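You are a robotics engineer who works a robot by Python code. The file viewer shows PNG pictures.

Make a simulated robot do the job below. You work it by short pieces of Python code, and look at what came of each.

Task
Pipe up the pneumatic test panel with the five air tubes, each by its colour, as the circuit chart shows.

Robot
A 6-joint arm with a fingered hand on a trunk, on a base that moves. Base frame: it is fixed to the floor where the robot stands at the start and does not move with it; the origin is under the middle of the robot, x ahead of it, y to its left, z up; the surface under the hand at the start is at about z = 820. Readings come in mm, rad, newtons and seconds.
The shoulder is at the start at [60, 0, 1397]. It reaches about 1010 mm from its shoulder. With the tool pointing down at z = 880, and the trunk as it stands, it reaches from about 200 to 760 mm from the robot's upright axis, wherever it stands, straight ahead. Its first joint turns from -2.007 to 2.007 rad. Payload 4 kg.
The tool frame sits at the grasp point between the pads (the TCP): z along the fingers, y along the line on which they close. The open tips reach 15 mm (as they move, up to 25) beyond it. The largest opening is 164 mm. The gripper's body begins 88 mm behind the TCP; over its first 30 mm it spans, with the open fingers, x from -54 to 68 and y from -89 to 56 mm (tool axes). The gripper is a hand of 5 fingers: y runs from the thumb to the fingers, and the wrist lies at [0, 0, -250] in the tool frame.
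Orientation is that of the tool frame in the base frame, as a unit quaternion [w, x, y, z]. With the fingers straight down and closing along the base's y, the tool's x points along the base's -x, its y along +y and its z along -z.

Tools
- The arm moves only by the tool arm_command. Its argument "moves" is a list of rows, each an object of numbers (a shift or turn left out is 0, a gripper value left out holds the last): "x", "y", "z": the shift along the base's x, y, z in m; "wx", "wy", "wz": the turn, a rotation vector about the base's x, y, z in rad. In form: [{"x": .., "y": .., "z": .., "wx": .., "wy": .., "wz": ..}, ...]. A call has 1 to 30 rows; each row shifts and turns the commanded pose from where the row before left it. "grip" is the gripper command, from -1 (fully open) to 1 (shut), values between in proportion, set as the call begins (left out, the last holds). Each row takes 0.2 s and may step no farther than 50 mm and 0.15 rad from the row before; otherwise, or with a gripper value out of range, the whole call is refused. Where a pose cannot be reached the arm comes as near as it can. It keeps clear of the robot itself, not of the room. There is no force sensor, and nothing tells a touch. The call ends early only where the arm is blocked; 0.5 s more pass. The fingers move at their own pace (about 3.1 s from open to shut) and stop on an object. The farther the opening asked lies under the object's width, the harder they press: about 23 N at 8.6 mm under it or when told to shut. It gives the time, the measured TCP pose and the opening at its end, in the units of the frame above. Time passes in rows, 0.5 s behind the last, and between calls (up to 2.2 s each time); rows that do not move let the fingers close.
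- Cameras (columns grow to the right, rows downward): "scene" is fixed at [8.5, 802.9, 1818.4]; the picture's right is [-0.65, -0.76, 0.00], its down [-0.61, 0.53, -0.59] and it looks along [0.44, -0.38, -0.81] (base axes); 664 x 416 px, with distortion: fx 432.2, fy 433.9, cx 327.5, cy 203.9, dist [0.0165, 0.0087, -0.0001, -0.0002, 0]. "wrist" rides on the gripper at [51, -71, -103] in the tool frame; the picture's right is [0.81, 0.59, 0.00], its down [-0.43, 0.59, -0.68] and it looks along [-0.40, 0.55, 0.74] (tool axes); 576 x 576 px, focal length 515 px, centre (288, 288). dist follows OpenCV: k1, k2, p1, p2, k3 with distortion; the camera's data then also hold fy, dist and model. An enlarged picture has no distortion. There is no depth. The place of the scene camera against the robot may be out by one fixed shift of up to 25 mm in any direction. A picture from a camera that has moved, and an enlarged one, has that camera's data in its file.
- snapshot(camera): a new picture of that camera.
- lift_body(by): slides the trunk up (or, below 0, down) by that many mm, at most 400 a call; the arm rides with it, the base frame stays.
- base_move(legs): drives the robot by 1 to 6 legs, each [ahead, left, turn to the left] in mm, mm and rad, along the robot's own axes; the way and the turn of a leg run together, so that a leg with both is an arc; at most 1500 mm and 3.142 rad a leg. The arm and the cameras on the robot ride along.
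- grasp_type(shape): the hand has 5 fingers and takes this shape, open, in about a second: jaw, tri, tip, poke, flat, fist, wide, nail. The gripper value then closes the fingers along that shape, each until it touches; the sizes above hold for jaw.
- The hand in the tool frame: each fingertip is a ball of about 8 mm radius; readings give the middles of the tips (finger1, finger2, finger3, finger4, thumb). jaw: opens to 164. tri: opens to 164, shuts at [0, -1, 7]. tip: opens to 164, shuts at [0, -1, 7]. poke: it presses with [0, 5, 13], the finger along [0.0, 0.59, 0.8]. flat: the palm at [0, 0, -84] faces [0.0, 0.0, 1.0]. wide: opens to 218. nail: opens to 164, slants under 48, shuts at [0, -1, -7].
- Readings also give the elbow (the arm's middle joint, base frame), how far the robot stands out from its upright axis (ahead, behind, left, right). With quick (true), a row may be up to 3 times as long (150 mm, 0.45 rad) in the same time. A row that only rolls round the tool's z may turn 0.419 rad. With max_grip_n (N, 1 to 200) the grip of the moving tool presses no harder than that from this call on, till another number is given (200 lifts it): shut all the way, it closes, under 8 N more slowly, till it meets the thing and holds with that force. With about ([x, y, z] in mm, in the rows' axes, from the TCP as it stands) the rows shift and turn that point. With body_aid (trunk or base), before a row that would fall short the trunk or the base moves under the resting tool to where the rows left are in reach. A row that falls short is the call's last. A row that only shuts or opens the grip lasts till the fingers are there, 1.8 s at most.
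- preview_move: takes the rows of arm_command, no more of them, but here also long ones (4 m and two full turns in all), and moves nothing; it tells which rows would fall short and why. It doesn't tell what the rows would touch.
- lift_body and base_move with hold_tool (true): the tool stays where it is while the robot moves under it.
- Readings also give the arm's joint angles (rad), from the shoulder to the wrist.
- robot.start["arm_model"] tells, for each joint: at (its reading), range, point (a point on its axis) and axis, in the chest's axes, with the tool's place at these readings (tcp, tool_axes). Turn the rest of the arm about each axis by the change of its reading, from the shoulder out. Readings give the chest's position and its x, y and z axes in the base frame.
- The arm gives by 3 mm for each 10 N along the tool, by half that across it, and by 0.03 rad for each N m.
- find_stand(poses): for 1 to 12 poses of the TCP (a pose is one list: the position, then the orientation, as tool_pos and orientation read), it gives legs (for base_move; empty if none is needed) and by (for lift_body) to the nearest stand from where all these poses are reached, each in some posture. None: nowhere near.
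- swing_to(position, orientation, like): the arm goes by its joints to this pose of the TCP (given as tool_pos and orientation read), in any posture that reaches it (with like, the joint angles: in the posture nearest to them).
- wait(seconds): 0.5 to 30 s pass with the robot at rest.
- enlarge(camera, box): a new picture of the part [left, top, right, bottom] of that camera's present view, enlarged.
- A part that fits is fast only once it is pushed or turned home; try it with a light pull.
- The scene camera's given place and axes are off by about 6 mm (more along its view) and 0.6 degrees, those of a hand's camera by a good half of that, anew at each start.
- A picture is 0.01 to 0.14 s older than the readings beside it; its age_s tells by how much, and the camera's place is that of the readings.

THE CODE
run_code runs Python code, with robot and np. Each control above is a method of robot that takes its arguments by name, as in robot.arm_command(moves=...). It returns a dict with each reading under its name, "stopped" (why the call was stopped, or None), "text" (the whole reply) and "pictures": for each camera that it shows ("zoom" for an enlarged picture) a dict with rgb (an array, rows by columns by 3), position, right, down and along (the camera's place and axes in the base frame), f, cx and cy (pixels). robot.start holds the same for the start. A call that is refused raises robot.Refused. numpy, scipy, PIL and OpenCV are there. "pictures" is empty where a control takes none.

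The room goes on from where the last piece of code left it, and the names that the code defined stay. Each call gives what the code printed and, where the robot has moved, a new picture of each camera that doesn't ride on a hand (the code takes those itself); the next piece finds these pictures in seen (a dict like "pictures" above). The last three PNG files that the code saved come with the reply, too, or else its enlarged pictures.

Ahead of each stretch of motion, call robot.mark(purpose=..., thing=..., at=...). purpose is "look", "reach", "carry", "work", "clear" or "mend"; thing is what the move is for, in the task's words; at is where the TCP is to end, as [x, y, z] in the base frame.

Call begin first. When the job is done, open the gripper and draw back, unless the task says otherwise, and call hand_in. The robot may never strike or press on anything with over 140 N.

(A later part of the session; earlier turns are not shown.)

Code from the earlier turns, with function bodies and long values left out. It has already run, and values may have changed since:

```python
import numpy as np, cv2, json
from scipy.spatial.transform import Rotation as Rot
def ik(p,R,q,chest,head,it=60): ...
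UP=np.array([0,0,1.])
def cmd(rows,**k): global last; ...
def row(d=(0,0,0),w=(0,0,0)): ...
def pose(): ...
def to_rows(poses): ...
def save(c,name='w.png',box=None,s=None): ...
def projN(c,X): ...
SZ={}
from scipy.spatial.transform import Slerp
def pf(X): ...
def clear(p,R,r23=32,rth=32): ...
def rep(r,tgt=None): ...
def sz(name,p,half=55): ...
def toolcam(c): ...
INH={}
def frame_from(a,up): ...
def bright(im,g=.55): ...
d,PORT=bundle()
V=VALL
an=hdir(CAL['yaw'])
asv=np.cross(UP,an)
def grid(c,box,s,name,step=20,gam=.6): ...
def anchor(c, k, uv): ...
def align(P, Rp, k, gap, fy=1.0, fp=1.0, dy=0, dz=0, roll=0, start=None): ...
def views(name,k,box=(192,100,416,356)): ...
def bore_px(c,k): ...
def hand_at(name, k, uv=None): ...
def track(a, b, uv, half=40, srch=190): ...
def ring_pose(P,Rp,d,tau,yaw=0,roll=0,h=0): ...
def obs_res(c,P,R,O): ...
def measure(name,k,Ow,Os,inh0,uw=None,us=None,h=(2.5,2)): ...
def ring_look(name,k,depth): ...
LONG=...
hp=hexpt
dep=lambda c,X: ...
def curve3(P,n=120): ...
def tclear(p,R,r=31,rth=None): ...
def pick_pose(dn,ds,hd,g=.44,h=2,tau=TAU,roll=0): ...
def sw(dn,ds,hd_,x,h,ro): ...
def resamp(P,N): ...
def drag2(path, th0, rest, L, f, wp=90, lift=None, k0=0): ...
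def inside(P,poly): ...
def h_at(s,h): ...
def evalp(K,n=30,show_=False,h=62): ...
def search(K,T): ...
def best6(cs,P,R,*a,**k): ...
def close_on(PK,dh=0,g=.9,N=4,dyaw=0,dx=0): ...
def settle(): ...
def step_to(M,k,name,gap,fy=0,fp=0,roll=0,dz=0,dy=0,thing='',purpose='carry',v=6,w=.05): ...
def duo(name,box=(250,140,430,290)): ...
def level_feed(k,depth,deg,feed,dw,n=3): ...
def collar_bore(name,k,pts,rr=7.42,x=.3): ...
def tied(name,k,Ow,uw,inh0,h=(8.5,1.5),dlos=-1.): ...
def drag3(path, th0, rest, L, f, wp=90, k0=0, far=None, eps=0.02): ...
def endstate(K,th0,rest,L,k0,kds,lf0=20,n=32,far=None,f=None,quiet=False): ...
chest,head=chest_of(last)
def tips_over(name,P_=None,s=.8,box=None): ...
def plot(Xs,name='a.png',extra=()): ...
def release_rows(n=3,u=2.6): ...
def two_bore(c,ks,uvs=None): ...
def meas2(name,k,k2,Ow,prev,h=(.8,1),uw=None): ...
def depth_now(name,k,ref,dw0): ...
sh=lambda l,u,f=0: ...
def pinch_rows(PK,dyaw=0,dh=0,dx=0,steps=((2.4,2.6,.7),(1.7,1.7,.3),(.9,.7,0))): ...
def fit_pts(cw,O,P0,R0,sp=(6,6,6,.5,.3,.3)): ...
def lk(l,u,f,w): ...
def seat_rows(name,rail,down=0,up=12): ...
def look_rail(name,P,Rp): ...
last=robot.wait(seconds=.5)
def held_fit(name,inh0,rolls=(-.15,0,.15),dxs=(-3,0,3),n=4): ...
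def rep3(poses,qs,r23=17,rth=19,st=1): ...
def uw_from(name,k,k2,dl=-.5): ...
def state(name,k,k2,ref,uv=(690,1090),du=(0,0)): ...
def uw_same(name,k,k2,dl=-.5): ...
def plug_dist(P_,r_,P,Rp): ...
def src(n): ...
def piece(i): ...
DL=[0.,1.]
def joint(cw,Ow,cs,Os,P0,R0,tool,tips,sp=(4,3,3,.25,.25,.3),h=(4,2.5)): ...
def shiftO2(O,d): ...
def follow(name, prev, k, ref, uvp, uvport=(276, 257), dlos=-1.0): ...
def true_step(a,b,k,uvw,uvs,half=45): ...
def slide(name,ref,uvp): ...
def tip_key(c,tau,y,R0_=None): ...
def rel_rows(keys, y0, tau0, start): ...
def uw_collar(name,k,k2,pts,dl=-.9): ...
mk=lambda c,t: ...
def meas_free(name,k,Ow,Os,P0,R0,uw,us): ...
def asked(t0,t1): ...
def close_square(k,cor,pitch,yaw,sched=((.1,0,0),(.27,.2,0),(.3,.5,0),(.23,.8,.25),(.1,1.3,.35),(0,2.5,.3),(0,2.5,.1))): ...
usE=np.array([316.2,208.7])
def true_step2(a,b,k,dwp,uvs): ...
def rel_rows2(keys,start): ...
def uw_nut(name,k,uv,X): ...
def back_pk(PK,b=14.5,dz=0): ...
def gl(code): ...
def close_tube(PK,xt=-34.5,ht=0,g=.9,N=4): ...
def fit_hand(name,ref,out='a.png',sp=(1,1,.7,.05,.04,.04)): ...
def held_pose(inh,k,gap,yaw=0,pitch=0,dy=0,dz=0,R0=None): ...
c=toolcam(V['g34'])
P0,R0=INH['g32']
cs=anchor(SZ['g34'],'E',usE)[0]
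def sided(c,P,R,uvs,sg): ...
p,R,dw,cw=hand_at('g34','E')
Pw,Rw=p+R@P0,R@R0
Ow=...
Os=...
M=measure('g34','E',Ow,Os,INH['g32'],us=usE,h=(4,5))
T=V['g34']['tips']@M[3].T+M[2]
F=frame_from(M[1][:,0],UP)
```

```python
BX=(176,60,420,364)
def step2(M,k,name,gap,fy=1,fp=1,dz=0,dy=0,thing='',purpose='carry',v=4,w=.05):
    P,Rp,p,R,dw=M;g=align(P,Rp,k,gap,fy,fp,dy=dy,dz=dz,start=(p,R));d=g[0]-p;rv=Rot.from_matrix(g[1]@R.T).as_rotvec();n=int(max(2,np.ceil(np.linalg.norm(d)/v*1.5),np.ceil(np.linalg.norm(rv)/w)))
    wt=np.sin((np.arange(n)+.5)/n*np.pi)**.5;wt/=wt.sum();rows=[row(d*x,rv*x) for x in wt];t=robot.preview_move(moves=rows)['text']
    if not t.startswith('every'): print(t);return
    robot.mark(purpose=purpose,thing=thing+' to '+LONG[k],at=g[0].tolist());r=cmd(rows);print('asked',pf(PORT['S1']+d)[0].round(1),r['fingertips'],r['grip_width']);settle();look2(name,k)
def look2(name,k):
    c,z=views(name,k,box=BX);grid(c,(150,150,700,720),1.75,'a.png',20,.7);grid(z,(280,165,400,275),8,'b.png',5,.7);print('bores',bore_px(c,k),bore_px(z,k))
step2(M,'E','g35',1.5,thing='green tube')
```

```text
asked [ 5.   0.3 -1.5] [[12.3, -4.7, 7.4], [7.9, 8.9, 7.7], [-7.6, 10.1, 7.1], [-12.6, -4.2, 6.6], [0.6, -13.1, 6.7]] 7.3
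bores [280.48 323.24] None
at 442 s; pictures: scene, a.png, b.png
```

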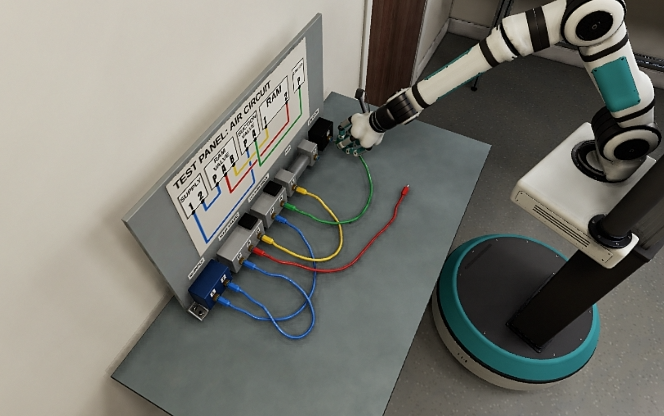

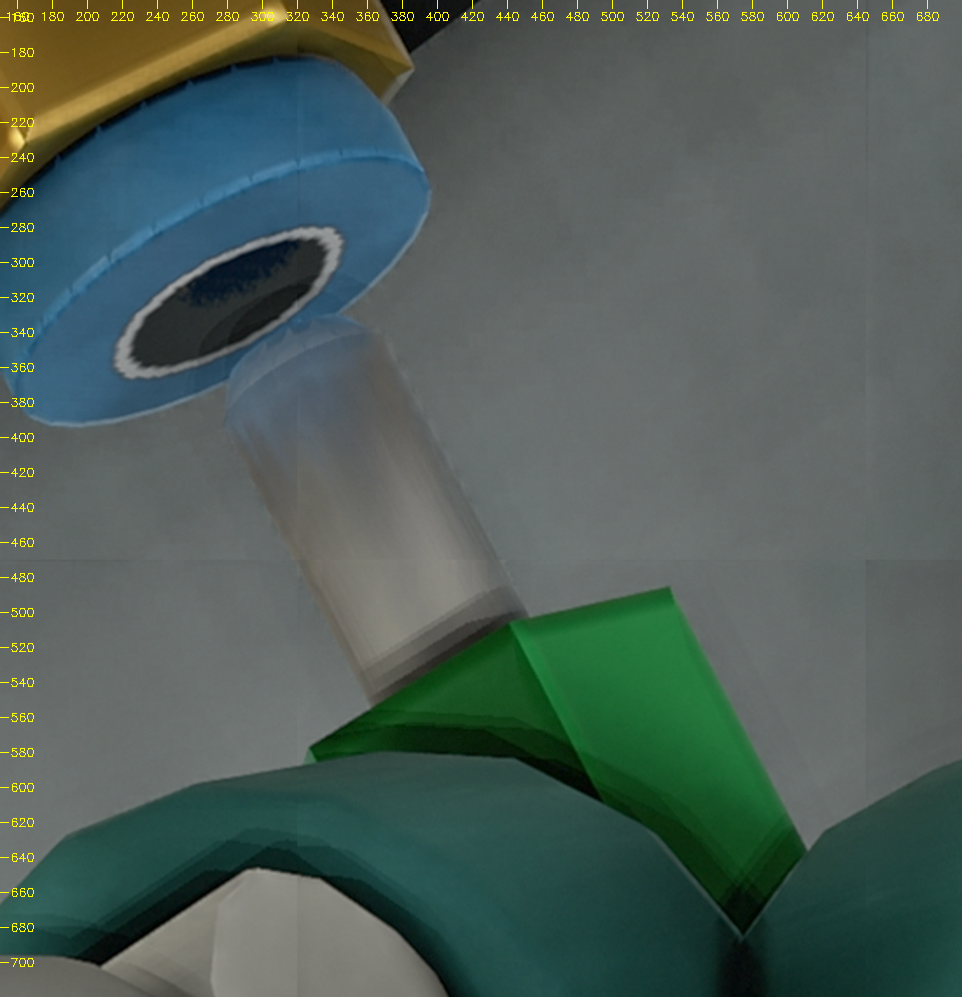

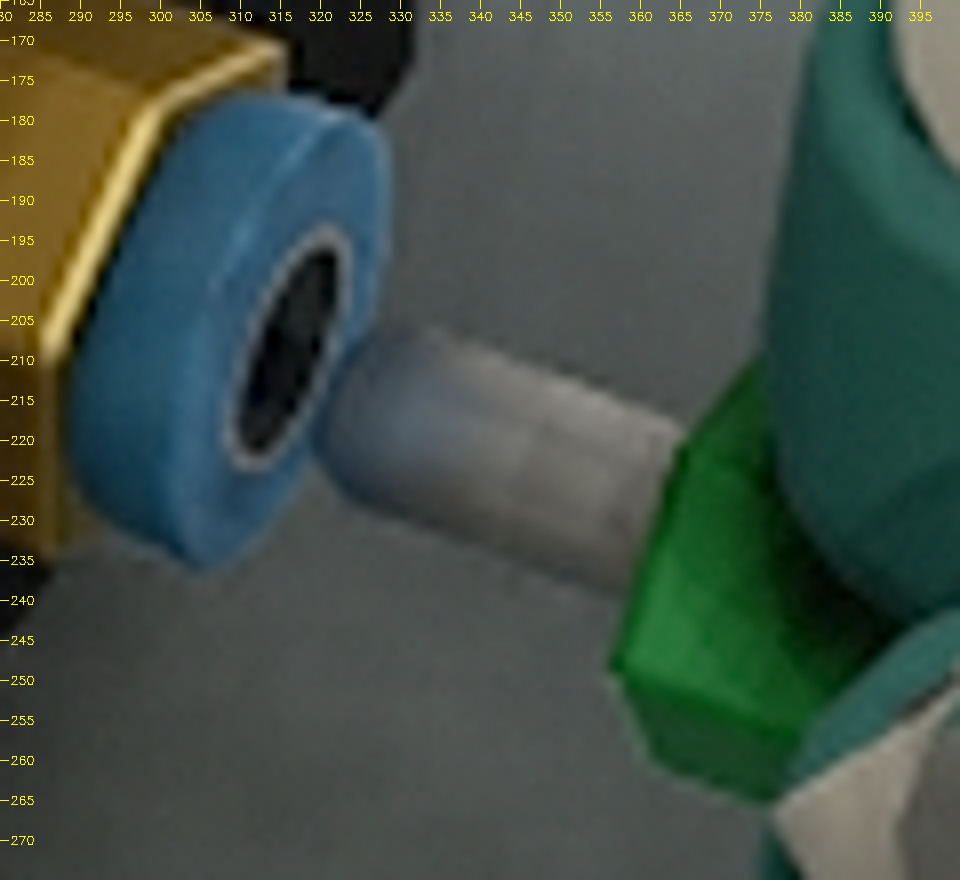

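```python
def shift_obs(O,d):
    d=np.array(d,float);o=[]
    for it in O:
        if it[0]=='e': o.append(('e',np.array(it[1])+d,it[2]))
        elif it[0]=='p': o.append(('p',it[1],np.array(it[2])+d,it[3]))
        else: o.append((it[0],it[1],[np.array(u)+d for u in it[2]],it[3]))
    return o
t_,s_=track('g34','g35',(444,503),40,30);print(t_,s_)
Ow2=shift_obs(Ow,t_-[444,503])
Os2=[('p',hp(0,0),(356.2,248.6),.8),('p',hp(0,60),(365.8,219.3),.8),('s',1,[(333,205.3),(364,217.6)],.6),('s',-1,[(325,227.8),(357,239.8)],.6),('e',(319.5,217),1.2),('l',(hp(0,0),hp(-24,0)),[(379,257)],.8)]
DL[:]=[-1.6,.7]
M=measure('g35','E',Ow2,Os2,INH['g34'],us=usE,h=(2,3))
```

```text
[443 505] 1.0
bore px [280.5 323.2] offset [0.1 2.  0.8]
res [ 0.2  0.2 -0.4  0.3  0.1 -0.2  0.8  0.7 -1.7  0.9  0.4 -0.4  0.8  0.6 -0.6 -0.7 -0.5  0.7 -0.1 -0.3  0.8 -0.1 -1.   0.4  0.7 -0.  -0.4 -0.2 -0.1  0.7 -0.
  0.   0.  -0.7  0.1 -0.2]
sd [0.08 0.09 0.23 0.01 0.01 0.   0.46] dlos -2.12
tip rel port (in,left,up) [-1.5 -0.3 -1.5] yaw(left+),pitch(down+),roll [-0.2  0.   8.4]
front(level frame) [33.03 -0.2  -7.9 ] tip [46.35 -0.19 -5.71] yaw,pitch(down+),roll [ 0.05 -9.34  8.27]
   finger 1 in plug frame [-33.66  -7.36   2.71]
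   finger 2 in plug frame [-34.96   7.94   0.22]
   finger 4 in plug frame [-16.84   1.9   15.75]
at 442 s; pictures: a.png
```

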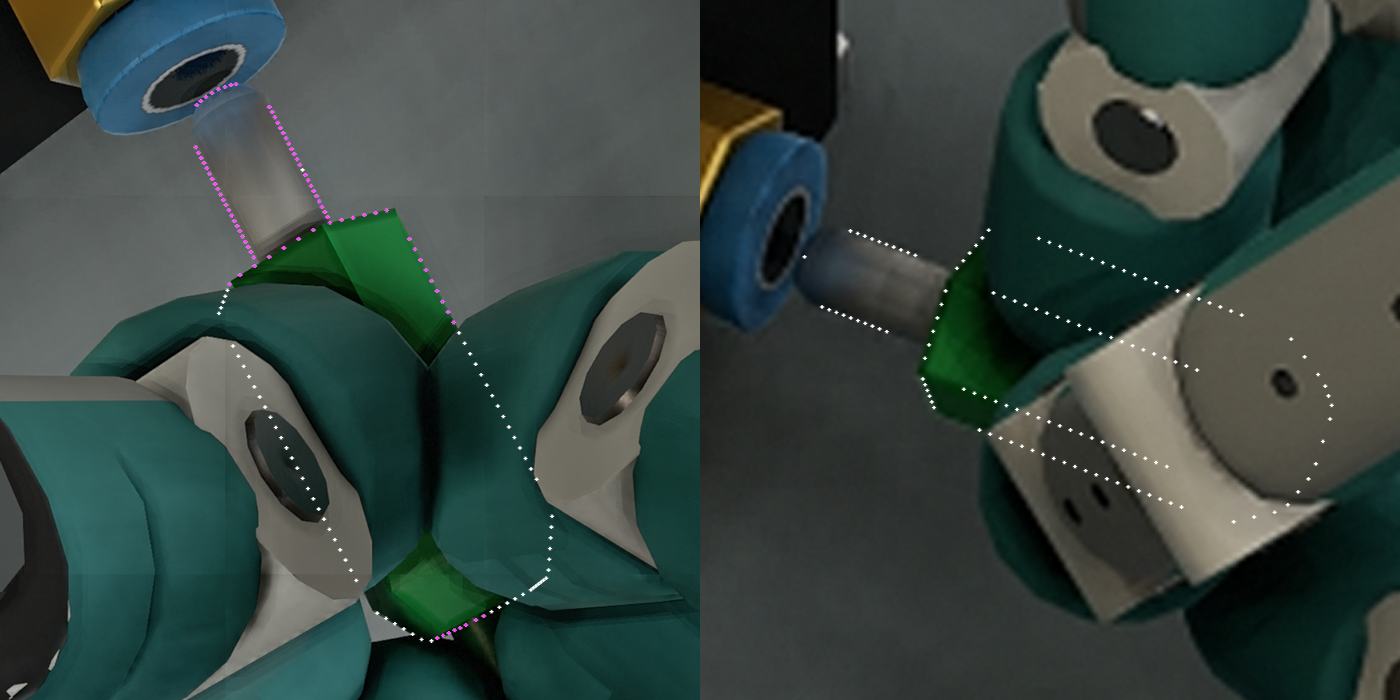

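```python
p,R=pose();robot.mark(purpose='carry',thing='green tube into '+LONG['E'],at=(p+an*3.5+UP*1.3).tolist())
r=cmd([row(UP*1.0+asv*.3+an*.3),row(UP*.35+an*1.0),row(an*1.2),row(an*1.0)]);print(r['fingertips']);settle();look2('g36','E')
```

```text
[[12.3, -4.7, 7.4], [7.9, 8.9, 7.7], [-7.6, 10.1, 7.1], [-12.6, -4.2, 6.6], [0.6, -13.1, 6.7]]
bores None None
at 444 s; pictures: scene, a.png, b.png
```

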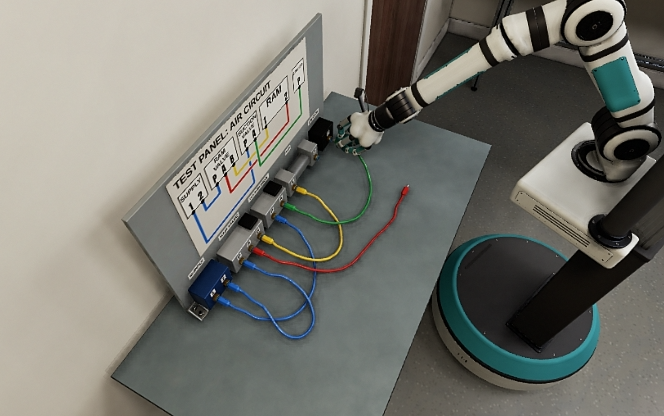

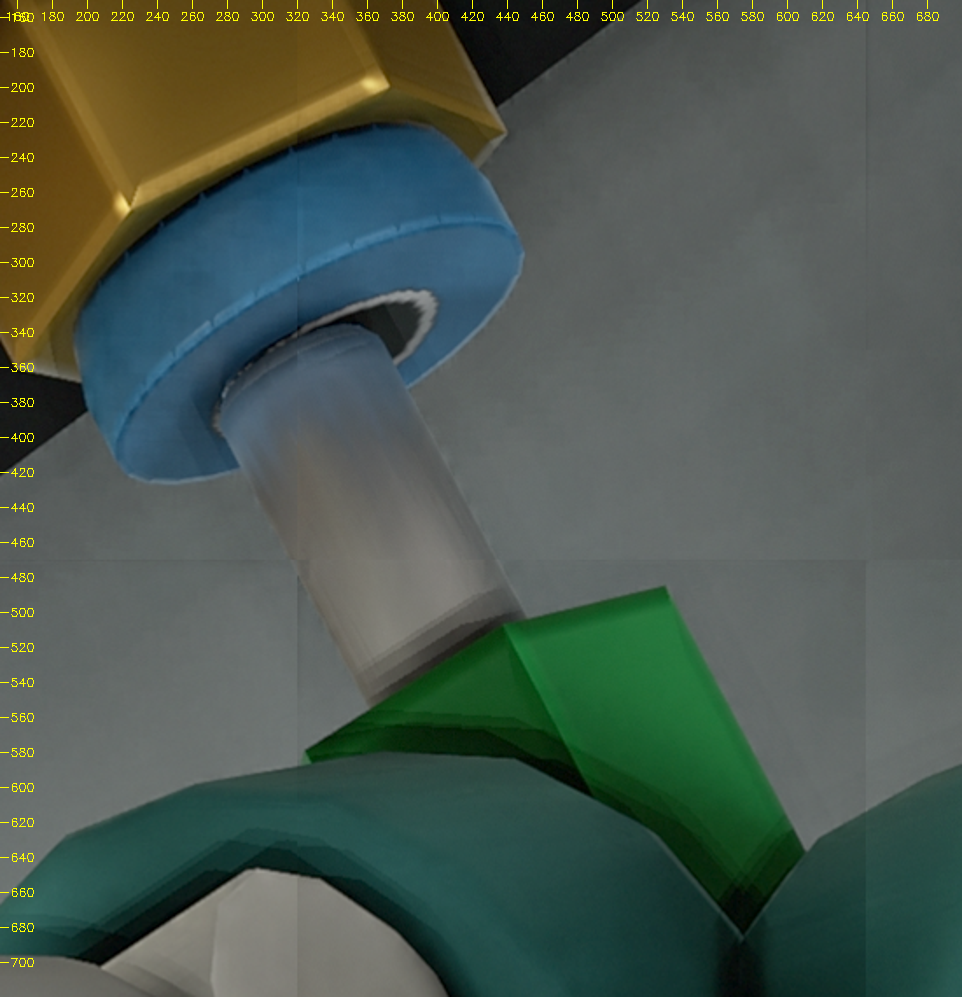

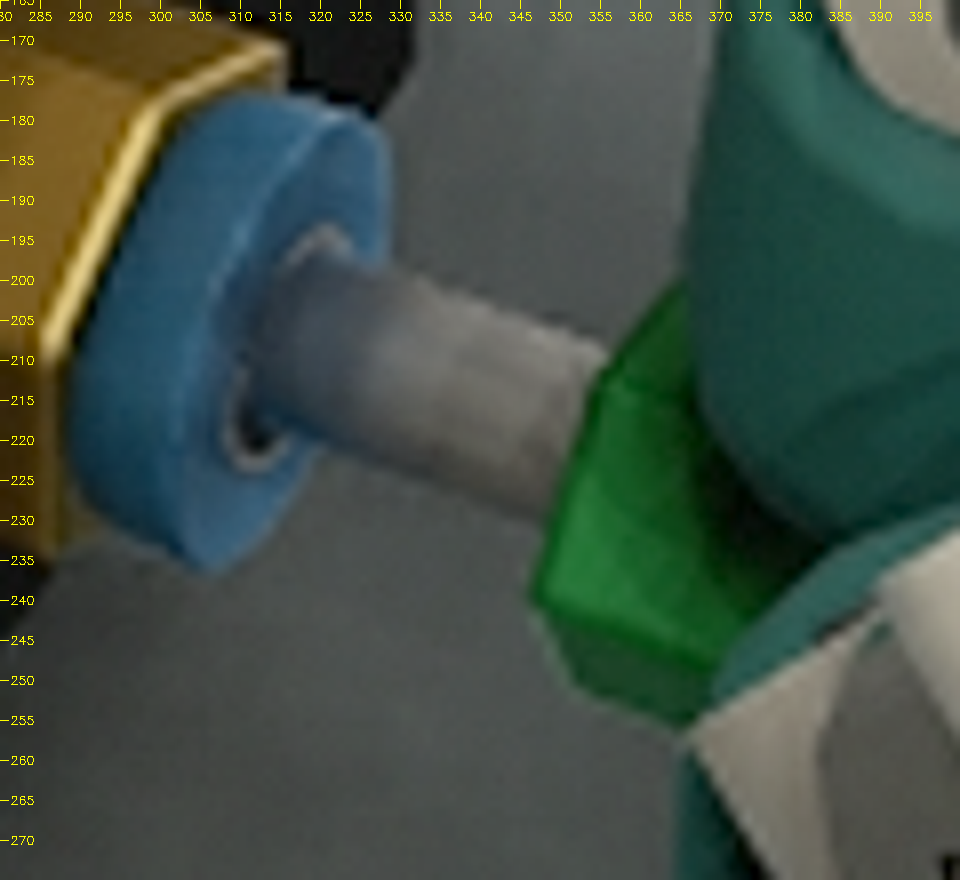

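```python
t_,s_=track('g34','g36',(444,503),40,30);print(t_,s_)
Ow2=shift_obs(Ow,t_-[444,503])[:-1]
tb,sb=track('g35','g36',(200,250),45,120);print(tb,sb);uw=np.array([280.48,323.24])+tb-[200,250];print(uw)
Os2=[('p',hp(0,0),(346.2,239.6),.8),('p',hp(0,60),(356,210.3),.8),('s',1,[(328,198),(355,208.6)],.6),('s',-1,[(321,221),(347,230.6)],.6),('l',(hp(0,0),hp(-24,0)),[(369,248)],.8)]
M=measure('g36','E',Ow2,Os2,INH['g35'],uw=(335,358.5),us=usE,h=(2,3))
```

```text
[440 506] 0.99
[259 288] 0.99
[339.48 361.24]
bore px [335.  358.5] offset [-1.3  1.1 -0.1]
res [ 0.2  0.4 -0.5  0.4  0.1 -0.2  0.7  0.8 -1.5  0.9  0.6 -0.4  0.8  0.6 -0.6 -0.7  0.1 -0.4 -1.   0.4 -0.2 -0.7  0.2  0.7  0.1 -0.2 -0.1  0.7 -0.  -0.   0.
 -0.9 -0.1 -0.2]
sd [0.09 0.1  0.26 0.01 0.01 0.   0.49] dlos -2.22
tip rel port (in,left,up) [0.9 0.6 1.6] yaw(left+),pitch(down+),roll [-0.2 -0.2  8.3]
front(level frame) [33.04 -0.05 -7.81] tip [46.35 -0.04 -5.59] yaw,pitch(down+),roll [ 0.05 -9.48  8.21]
   finger 1 in plug frame [-33.68  -7.51   2.72]
   finger 2 in plug frame [-34.98   7.79   0.25]
   finger 4 in plug frame [-16.83   1.72  15.73]
at 444 s; pictures: a.png
```

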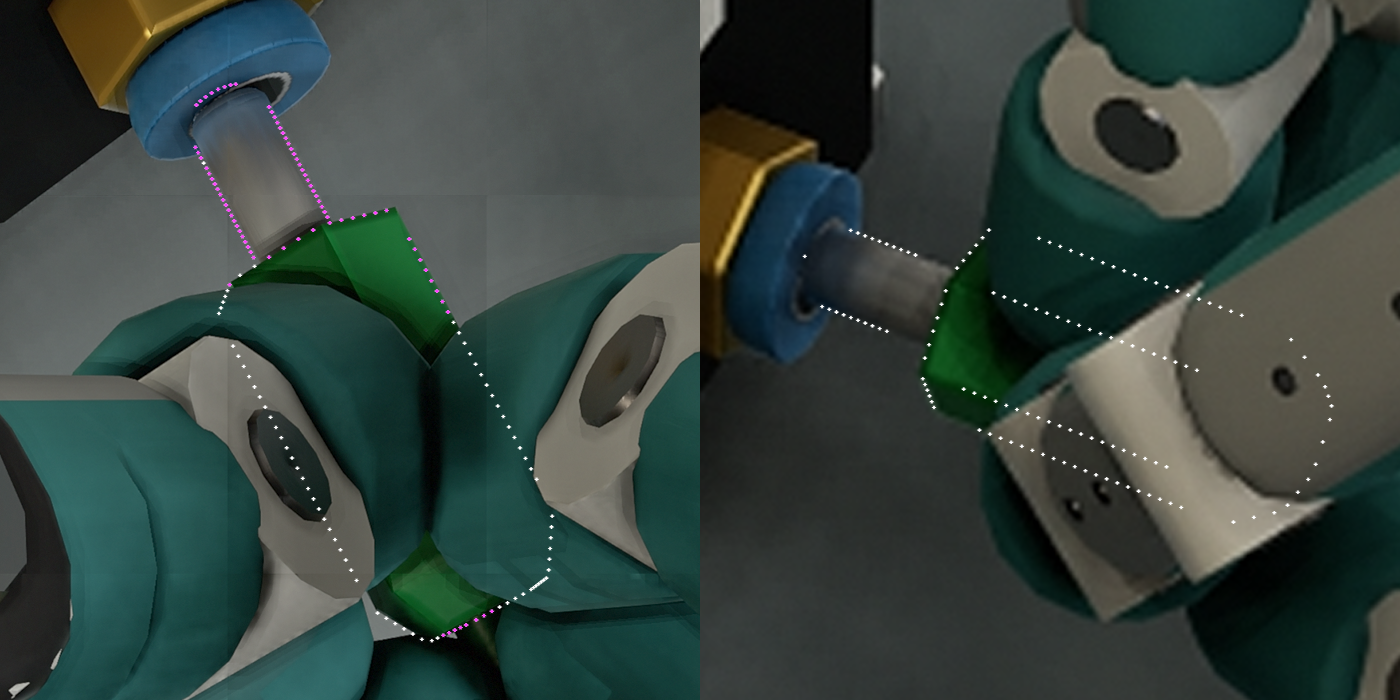

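```python
p,R=pose();robot.mark(purpose='carry',thing='green tube into '+LONG['E'],at=(p+an*4-UP*1).tolist())
r=cmd([row(-UP*.6-asv*.3+an*.5),row(-UP*.3+an*1.2-asv*.1),row(an*1.2),row(an*1.0)]);print(r['fingertips'],pf(pose()[0])-pf(p));settle();look2('g37','E')
```

```text
[[12.4, -4.0, 5.9], [7.9, 8.9, 7.7], [-7.6, 10.1, 7.1], [-12.6, -4.2, 6.6], [0.6, -13.1, 6.7]] [[ 2.11 -0.17 -0.77]]
bores None None
at 445 s; pictures: scene, a.png, b.png
```

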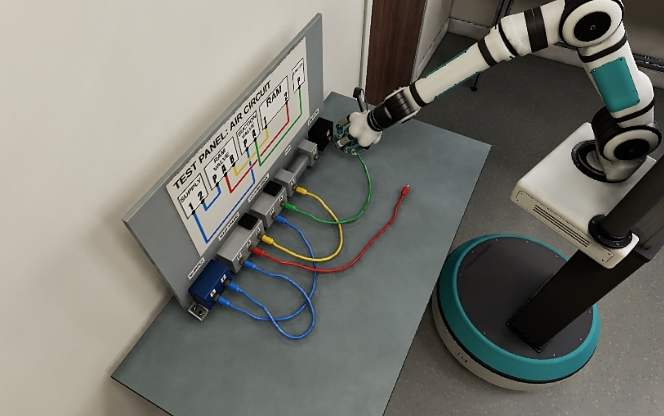

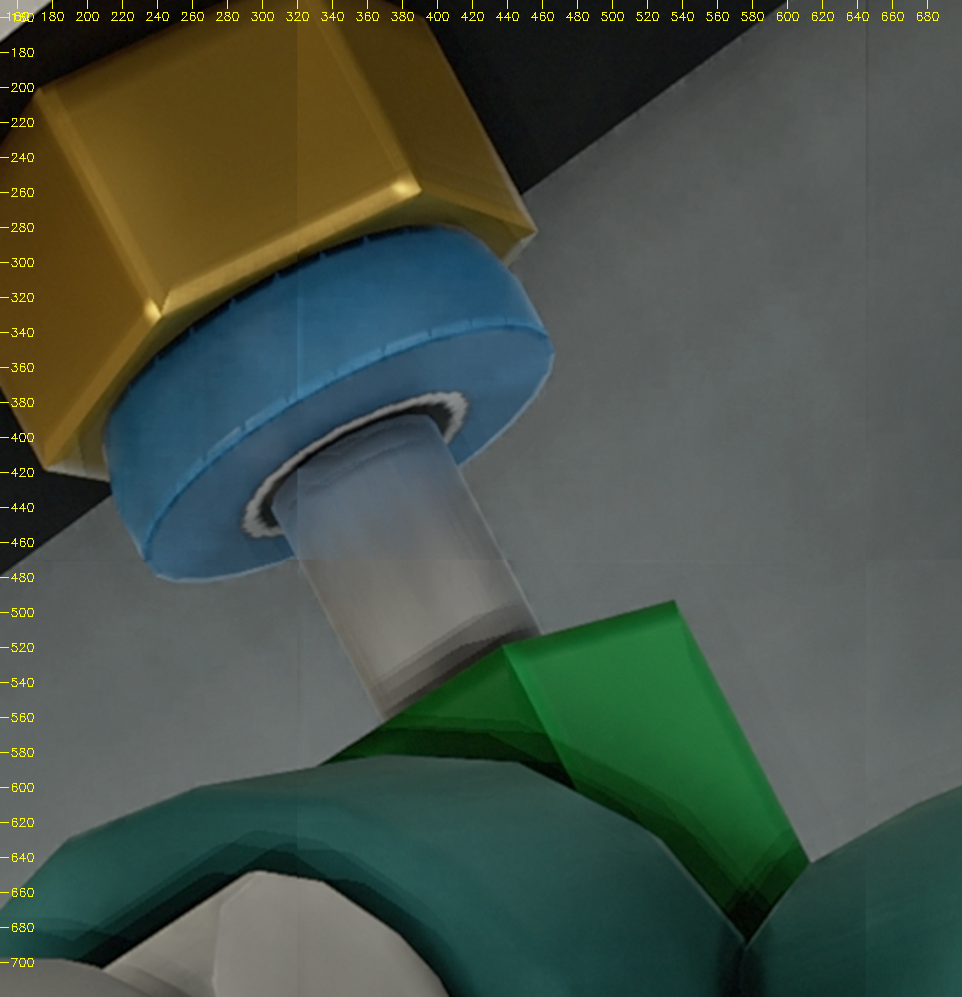

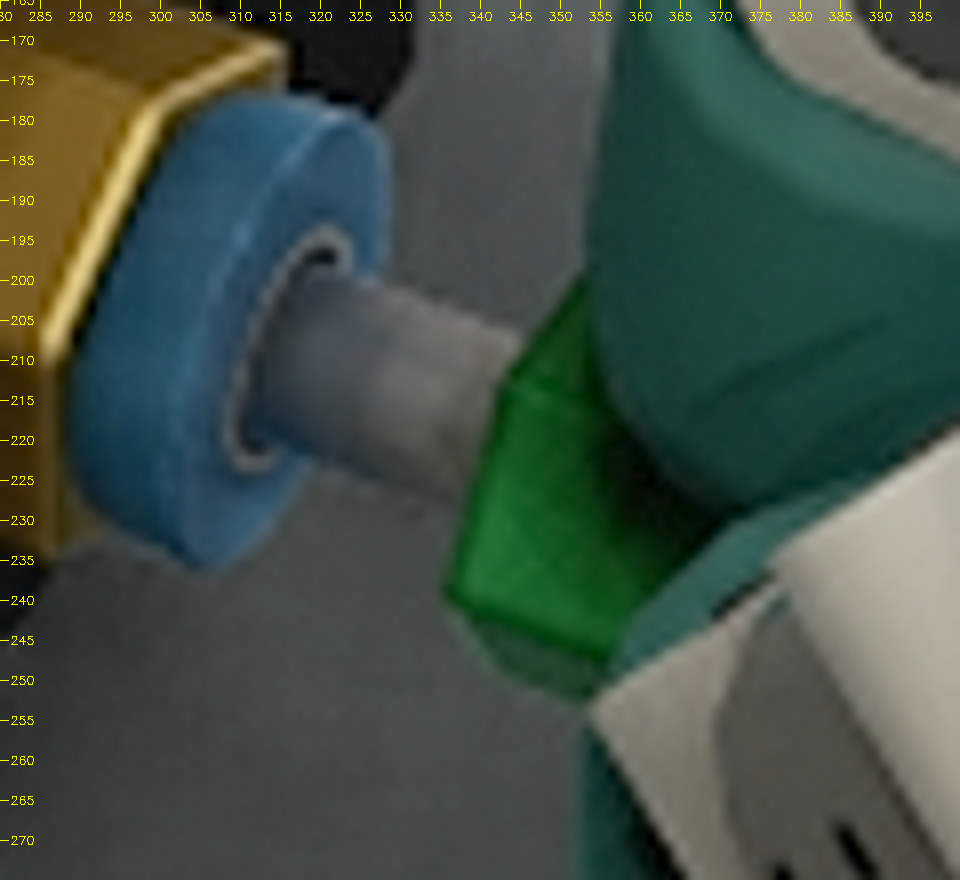

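```python
tr,s_=track('g34','g37',(570,1000),36,40);print(tr,s_)
Ow3=[('p',hp(0,120),(438,518),2),('p',hp(0,180),(536,493),2),('l',(hp(0,120),hp(-24,120)),[(478,600)],2),('l',(hp(0,180),hp(-24,180)),[(612,642)],2),('l',(hp(0,60),hp(0,120)),[(335,586)],2),
 ('s',-1,[(321,468),(369,562)],2),('s',1,[(412,418),(458,512)],2.5),('p',hp(-28,0,5),np.array([581,1025])+tr-[570,1000],6)]
Os3=[('p',hp(0,0),(335.3,239.3),.8),('p',hp(0,60),(342.8,211.5),.8),('s',1,[(328,200.3),(344,206)],.6),('s',-1,[(320,222.6),(337,228.6)],.6),('l',(hp(0,0),hp(-24,0)),[(356,247.8)],.8)]
M=measure('g37','E',Ow3,Os3,INH['g36'],uw=(353.5,415),us=usE,h=(2,3))
T=V['g37']['tips']@M[3].T+M[2];print((pf(T)-pf(PORT['E'])).round(1))
grid(V['g37'],(460,840,800,1200),2.4,'b.png',20,.7);
```

```text
[ 569 1003] 0.87
bore px [353.5 415. ] offset [0.  0.8 0.3]
res [-0.3  0.4 -0.5 -0.3  0.5  0.1  0.6  0.4  0.2 -0.2 -1.1 -0.2  1.3  0.2  0.5  0.5  0.  -0.8 -0.   0.   1.   0.1 -0.2 -0.2  0.4 -0.4  0.  -0.  -0.4 -0.2  0. ]
sd [0.1  0.13 0.3  0.01 0.01 0.01 0.58] dlos -1.88
tip rel port (in,left,up) [ 4.  -0.   0.2] yaw(left+),pitch(down+),roll [-0.9  0.1  2.2]
front(level frame) [32.72 -0.26 -8.48] tip [46.04 -0.39 -6.28] yaw,pitch(down+),roll [-0.56 -9.38  2.1 ]
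   finger 1 in plug frame [-33.17  -7.88   2.44]
   finger 2 in plug frame [-34.64   7.59   1.64]
   finger 4 in plug frame [-16.43   0.07  16.39]
[[-33.6 -11.9  11.7]
 [-42.7  -7.3   2.4]
 [-44.    8.2   2.2]
 [-32.9  13.1  11.3]
 [-25.9  -0.1  16.6]]
at 445 s; pictures: a.png, b.png
```

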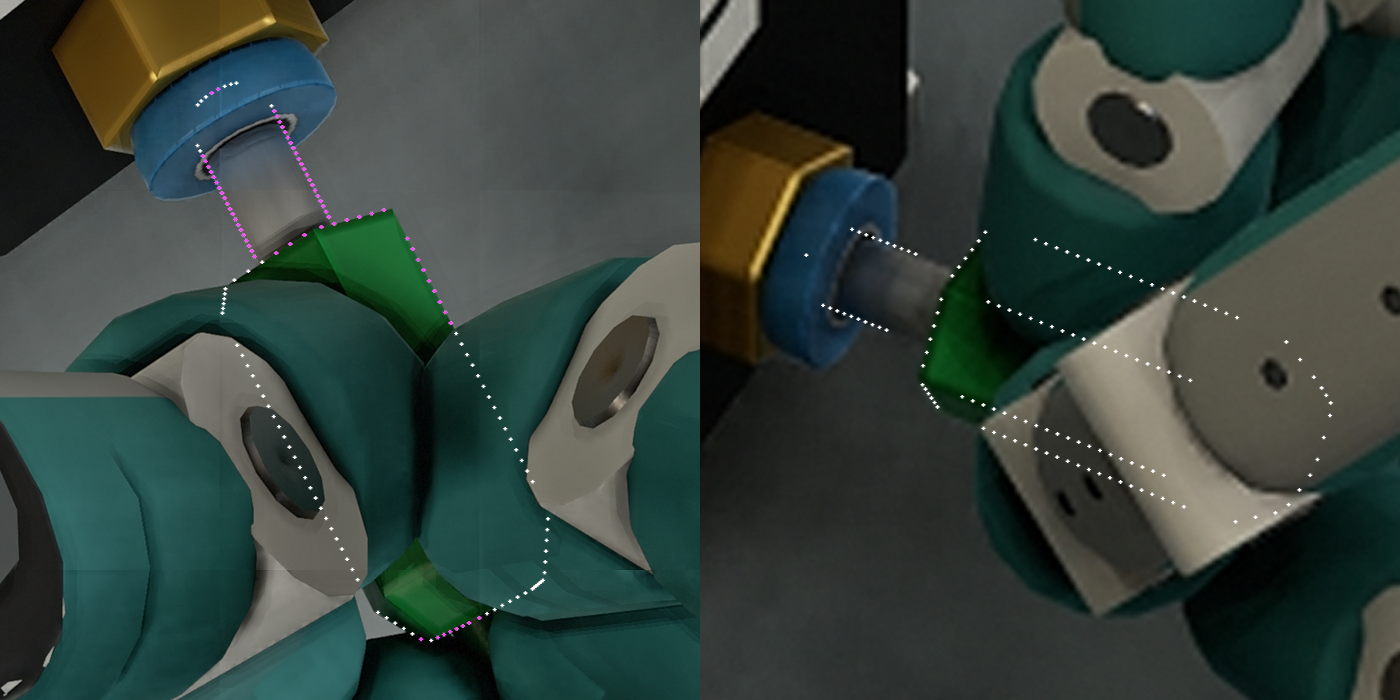

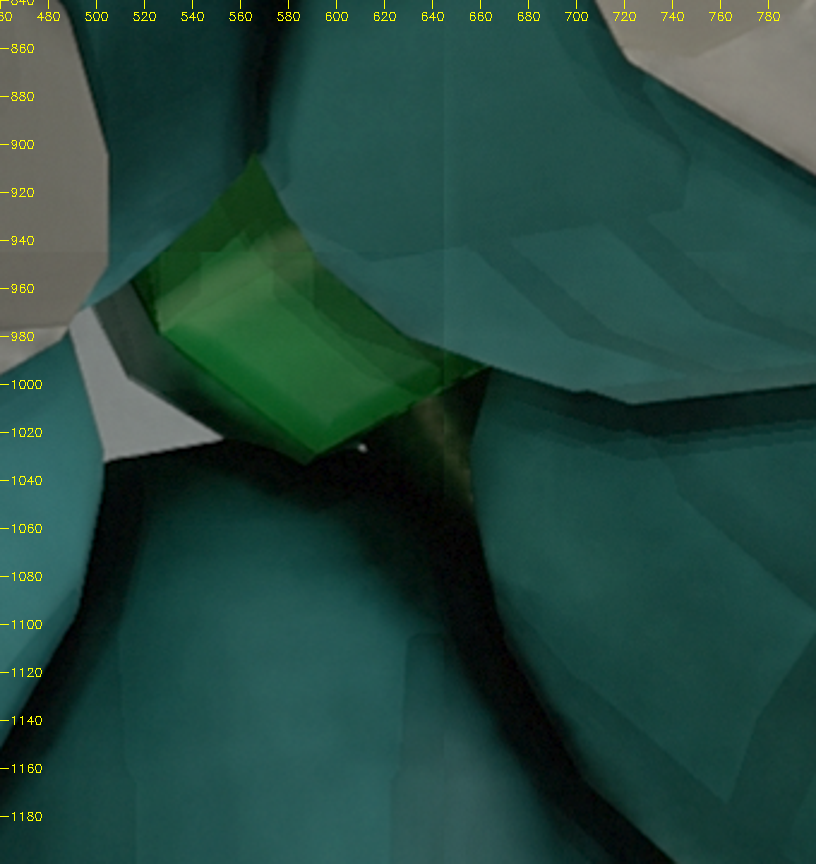

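```python
p,R=pose();robot.mark(purpose='carry',thing='green tube into '+LONG['E'],at=(p+an*4.6).tolist())
r=cmd([row(an*1.2-asv*.2),row(an*1.3-asv*.1),row(an*1.2),row(an*1.0)]);print(r['fingertips'],pf(pose()[0])-pf(p));settle();look2('g38','E')
```

```text
[[12.3, -4.3, 6.9], [7.9, 8.9, 7.7], [-7.6, 10.1, 7.1], [-12.6, -4.2, 6.6], [0.6, -13.1, 6.7]] [[ 3.97 -0.41 -0.65]]
bores None None
at 446 s; pictures: scene, a.png, b.png
```

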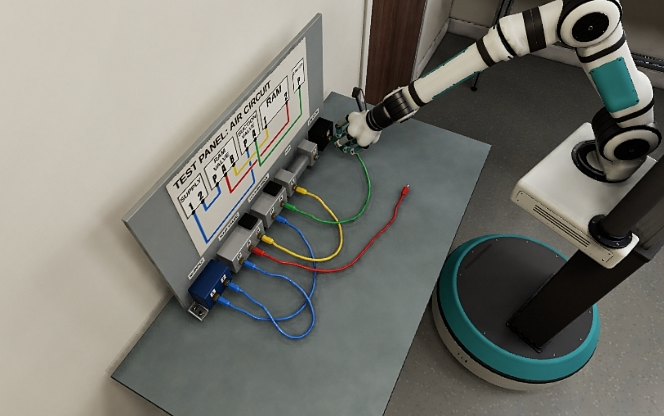

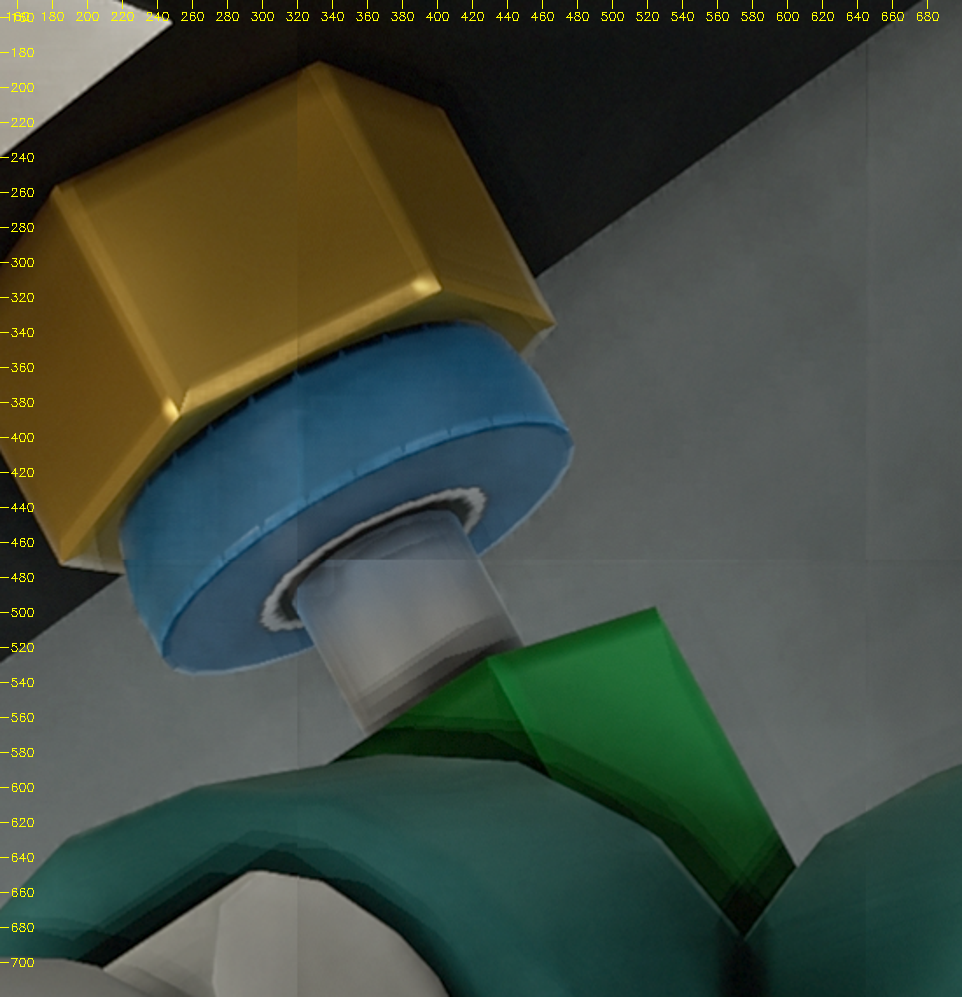

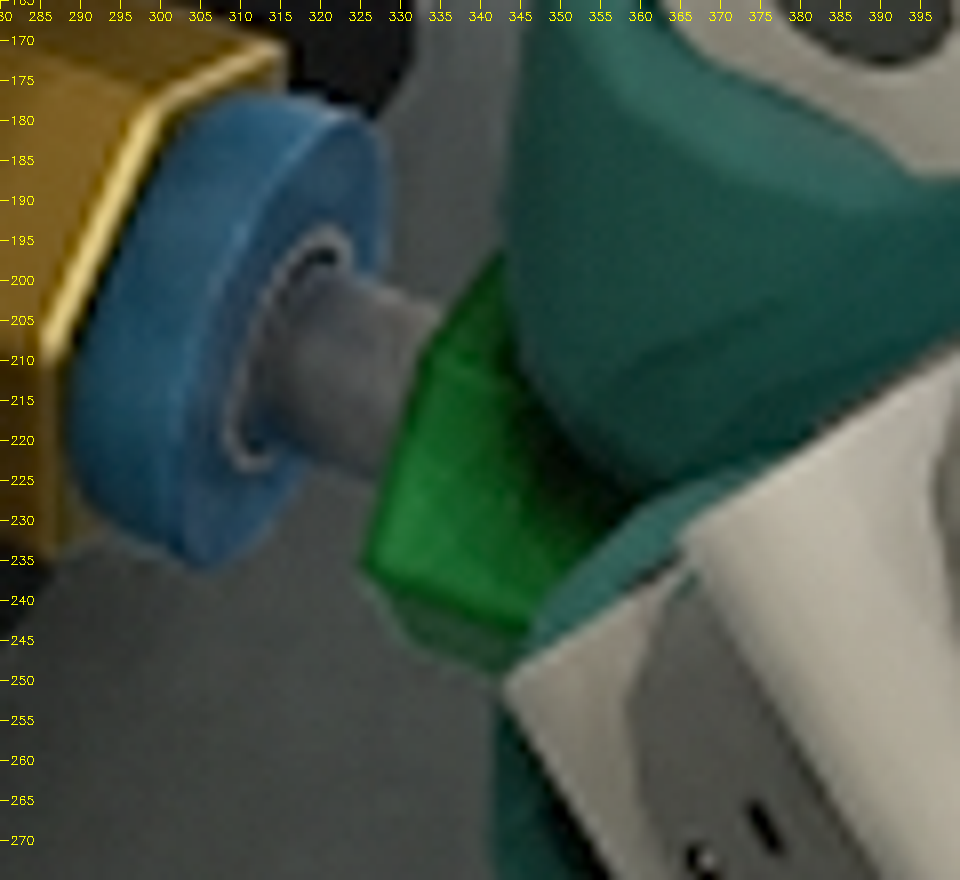

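```python
tr,s_=track('g37','g38',(570,1003),36,40);print(tr,s_)
Ow3=[('p',hp(0,120),(429,525),2),('p',hp(0,180),(525,497),2),('l',(hp(0,120),hp(-24,120)),[(462,588)],2),('l',(hp(0,180),hp(-24,180)),[(604,645)],2),('l',(hp(0,60),hp(0,120)),[(342,584)],2),
 ('s',-1,[(321,494),(358,568)],2),('s',1,[(412,445),(448,516)],2.5),('p',hp(-28,60,5),np.array([587,1033])+tr-[570,1003],4)]
Os3=[('p',hp(0,0),(324.8,236),.8),('p',hp(0,60),(332.4,208.5),.8),('s',1,[(328,200.5),(334,202.8)],.6),('s',-1,[(320,222.6),(326,224.8)],.6),('l',(hp(0,0),hp(-24,0)),[(346,244.3)],.8)]
M=measure('g38','E',Ow3,Os3,INH['g37'],uw=(364,470),us=usE,h=(2,3))
T=V['g38']['tips']@M[3].T+M[2];print((pf(T)-pf(PORT['E'])).round(1),'ring centre',pf(M[2]+M[3]@[0,0,7])-pf(PORT['E']),'dw',pf(PORT['S1']+M[4]))
```

```text
[ 566 1005] 0.98
bore px [364 470] offset [-0.7  0.6  0. ]
res [-0.2  0.6  0.4  0.4 -0.4 -0.3  0.8  0.6 -0.2 -0.5 -0.9  0.9 -0.6 -0.1 -0.1  0.4 -0.8 -0.6 -0.4  0.6  0.9 -0.1 -0.2 -0.1  0.7  0.  -0.1  0.   0.1 -0.5 -0.1]
sd [0.1  0.15 0.31 0.01 0.01 0.01 0.54] dlos -1.51
tip rel port (in,left,up) [ 7.2 -0.2  0. ] yaw(left+),pitch(down+),roll [-0.7 -0.8  2.3]
front(level frame) [32.34  0.07 -7.58] tip [45.63 -0.03 -5.16] yaw,pitch(down+),roll [ -0.42 -10.33   2.27]
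   finger 1 in plug frame [-32.94  -8.13   2.07]
   finger 2 in plug frame [-34.38   7.34   1.25]
   finger 4 in plug frame [-15.95  -0.18  15.72]
[[-29.4 -12.3   9.8]
 [-39.4  -7.9   1.1]
 [-40.6   7.6   0.9]
 [-29.5  12.6  10. ]
 [-22.5  -0.7  15.3]] ring centre [[-32.68  -0.     7.12]] dw [[-1.11  0.07  1.36]]
at 446 s; pictures: a.png
```

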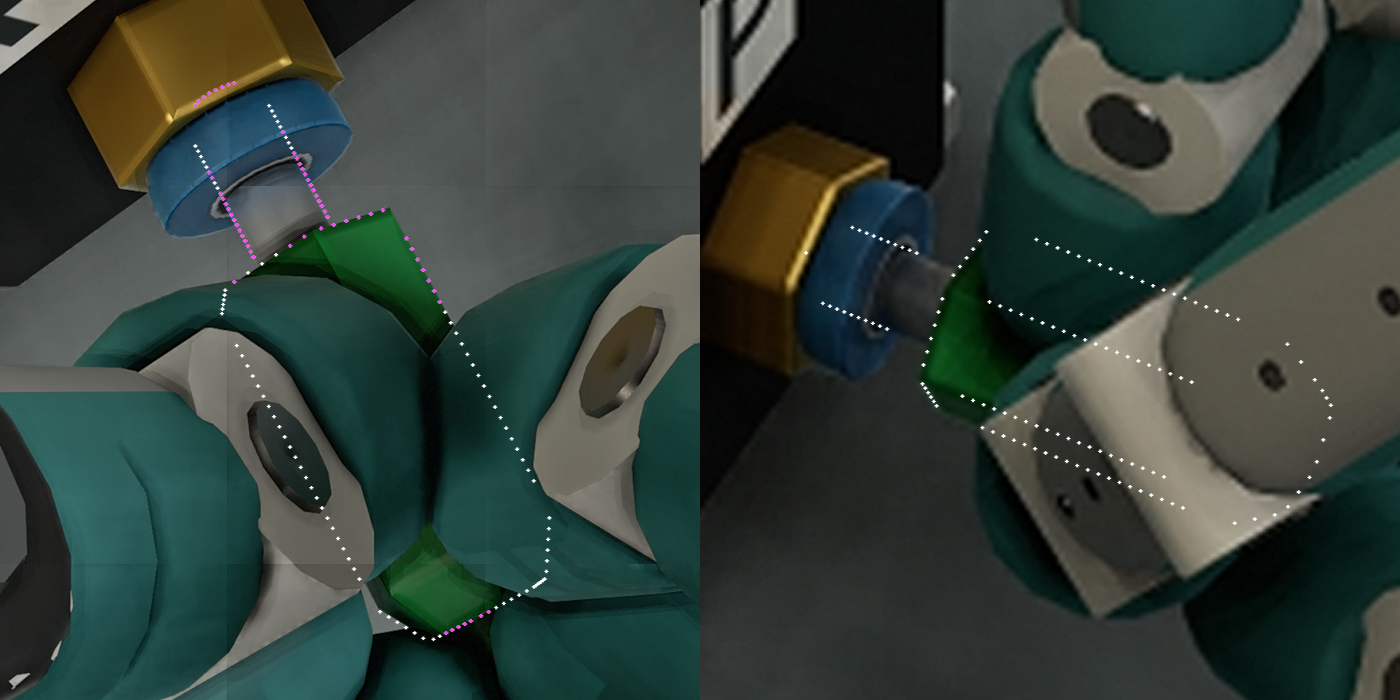

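```python
def regrip3(k,depth,M,tau=51,h=.6,g=.6,n=7):
    p,R=pose();dw=M[2]-p;Rf=frame_from(an,UP);Pf=PORT[k]-an*(13.5-depth)-dw;goal=ring_pose(Pf,Rf,20.5,tau,0,0,h=h)
    Sl=Slerp([0,1],Rot.from_matrix([R,goal[1]]));c0_=p+R@[0,0,7];cg=goal[0]+goal[1]@[0,0,7];sm=lambda t:t*t*(3-2*t)
    ps=[(p,R),(p,R)]
    for i in range(1,n+1):
        t=i/n;Rt=Sl(.6*t+.4*sm(t)).as_matrix();ps.append((c0_+(cg-c0_)*sm(t)-Rt@[0,0,7],Rt))
    q=last['joint angles'];r_=49-41*g
    for i,P_ in enumerate(ps):
        q,e=ik(*P_,q,chest,head);rr=min(r_,12+4*i);print(q[4:].round(2),round(e,3),clear(P_[0]+dw,P_[1],rr,rr),(Rf.T@(P_[0]+P_[1]@[.588*rr,.809*rr,7]-Pf)).round(1))
    t=robot.preview_move(moves=to_rows(ps))['text'];print(t[:200]);return ps,goal,t.startswith('every')
ps,goal,ok=regrip3('E',7.2,M)
```

```text
[ 2.22 -0.26  1.18] 0.0 (np.float64(17.2), 'th', 'E') [-34.1  -7.    1.2]
[ 2.22 -0.26  1.18] 0.0 (np.float64(15.1), 'th', 'E') [-36.7  -9.3  -0.8]
[ 2.07 -0.24  1.33] 0.0 (np.float64(13.5), 'th', 'E') [-38.7 -11.7  -3.4]
[ 1.85 -0.23  1.55] 0.0 (np.float64(8.2), 'th', 'E') [-40.  -14.   -6.9]
[ 1.59 -0.24  1.82] 0.0 (np.float64(7.3), 'th', 'E') [-38.5 -14.3  -9. ]
[ 1.33 -0.26  2.07] 0.0 (np.float64(6.5), 'th', 'E') [-36.7 -14.3 -10.9]
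[ 1.14 -0.29  2.27] 0.0 (np.float64(5.7), 'th', 'E') [-35.  -14.3 -12.7]
[ 1.   -0.32  2.4 ] 0.0 (np.float64(5.3), 'th', 'E') [-33.6 -14.3 -14.1]
[ 0.92 -0.35  2.49] 0.0 (np.float64(5.4), 'th', 'E') [-32.9 -14.3 -14.7]
every row is in reach
fingertips at the last pose, as now bent (base frame): [[680.0, 177.0, 878.0], [670.0, 178.0, 867.0], [664.0, 193.0, 867.0], [671.0, 200.0, 878.0], [681.0, 191.0, 885.0]]
at 446 s; pictures: scene
```

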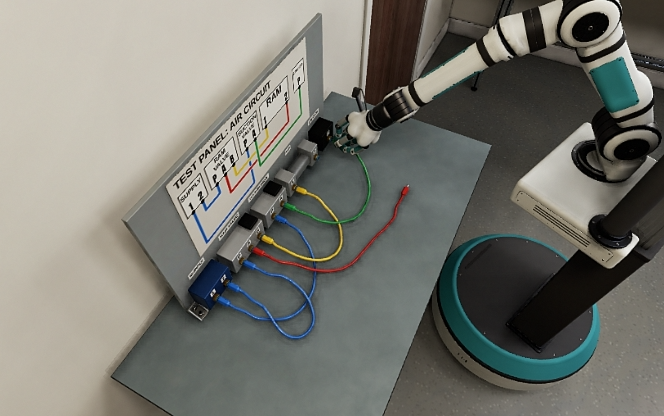

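```python
def regrip3(k,depth,M,tau=51,h=.6,g=.6,n=6):
    p,R=pose();dw=M[2]-p;Rf=frame_from(an,UP);Pf=PORT[k]-an*(13.5-depth)-dw;goal=ring_pose(Pf,Rf,20.5,tau,0,0,h=h)
    Sl=Slerp([0,1],Rot.from_matrix([R,goal[1]]));cg=goal[0]+goal[1]@[0,0,7];sm=lambda t:t*t*(3-2*t)
    ps=[(p,R),(p+an*2.2+UP*1.0,R),(p+an*3.8+UP*1.5,R)];c0_=ps[-1][0]+R@[0,0,7]
    for i in range(1,n+1):
        t=i/n;Rt=Sl(.6*t+.4*sm(t)).as_matrix();ps.append((c0_+(cg-c0_)*sm(t)-Rt@[0,0,7],Rt))
    t=robot.preview_move(moves=to_rows(ps))['text'];print(t[:21]);return ps,goal,t.startswith('every')
ps,goal,ok=regrip3('E',7.2,M)
if ok:
    robot.mark(purpose='reach',thing='grip the green plug to press it home in '+LONG['E'],at=goal[0].tolist())
    r=cmd(to_rows(ps),grip=.6,max_grip_n=4);rep(r,goal);settle()
    E_=ring_look('g39','E',7.2);z=sz('g39',PORT['E']-an*10,28);save(bright(z['rgb'],.7),'b.png',s=1.5)
```

```text
every row is in reach
t 448.6 stop None tcp [689.45 -74.92 879.1 ] cam-tcp [689.92 -77.28 879.2 ] w 32.8 q [-0.735, 0.581, 0.0, 1.927, 0.897, -0.358, 2.505]
 tips [13.9, 18.8, 6.9] [-13.7, 20.4, 6.2] [0.4, -24.3, 5.9]
 err [ 3.41  0.24 -0.86] rot(mrad) [-2.78 -0.65  1.93]
score 64 centre off [4.  1.6 1.4] tip rel port (in,left,up) [ 7.6 -1.6 -1.1] yaw(left+),pitch(down+),roll [-1.  -8.2  6.9]
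at 449 s; pictures: scene, a.png, b.png
```

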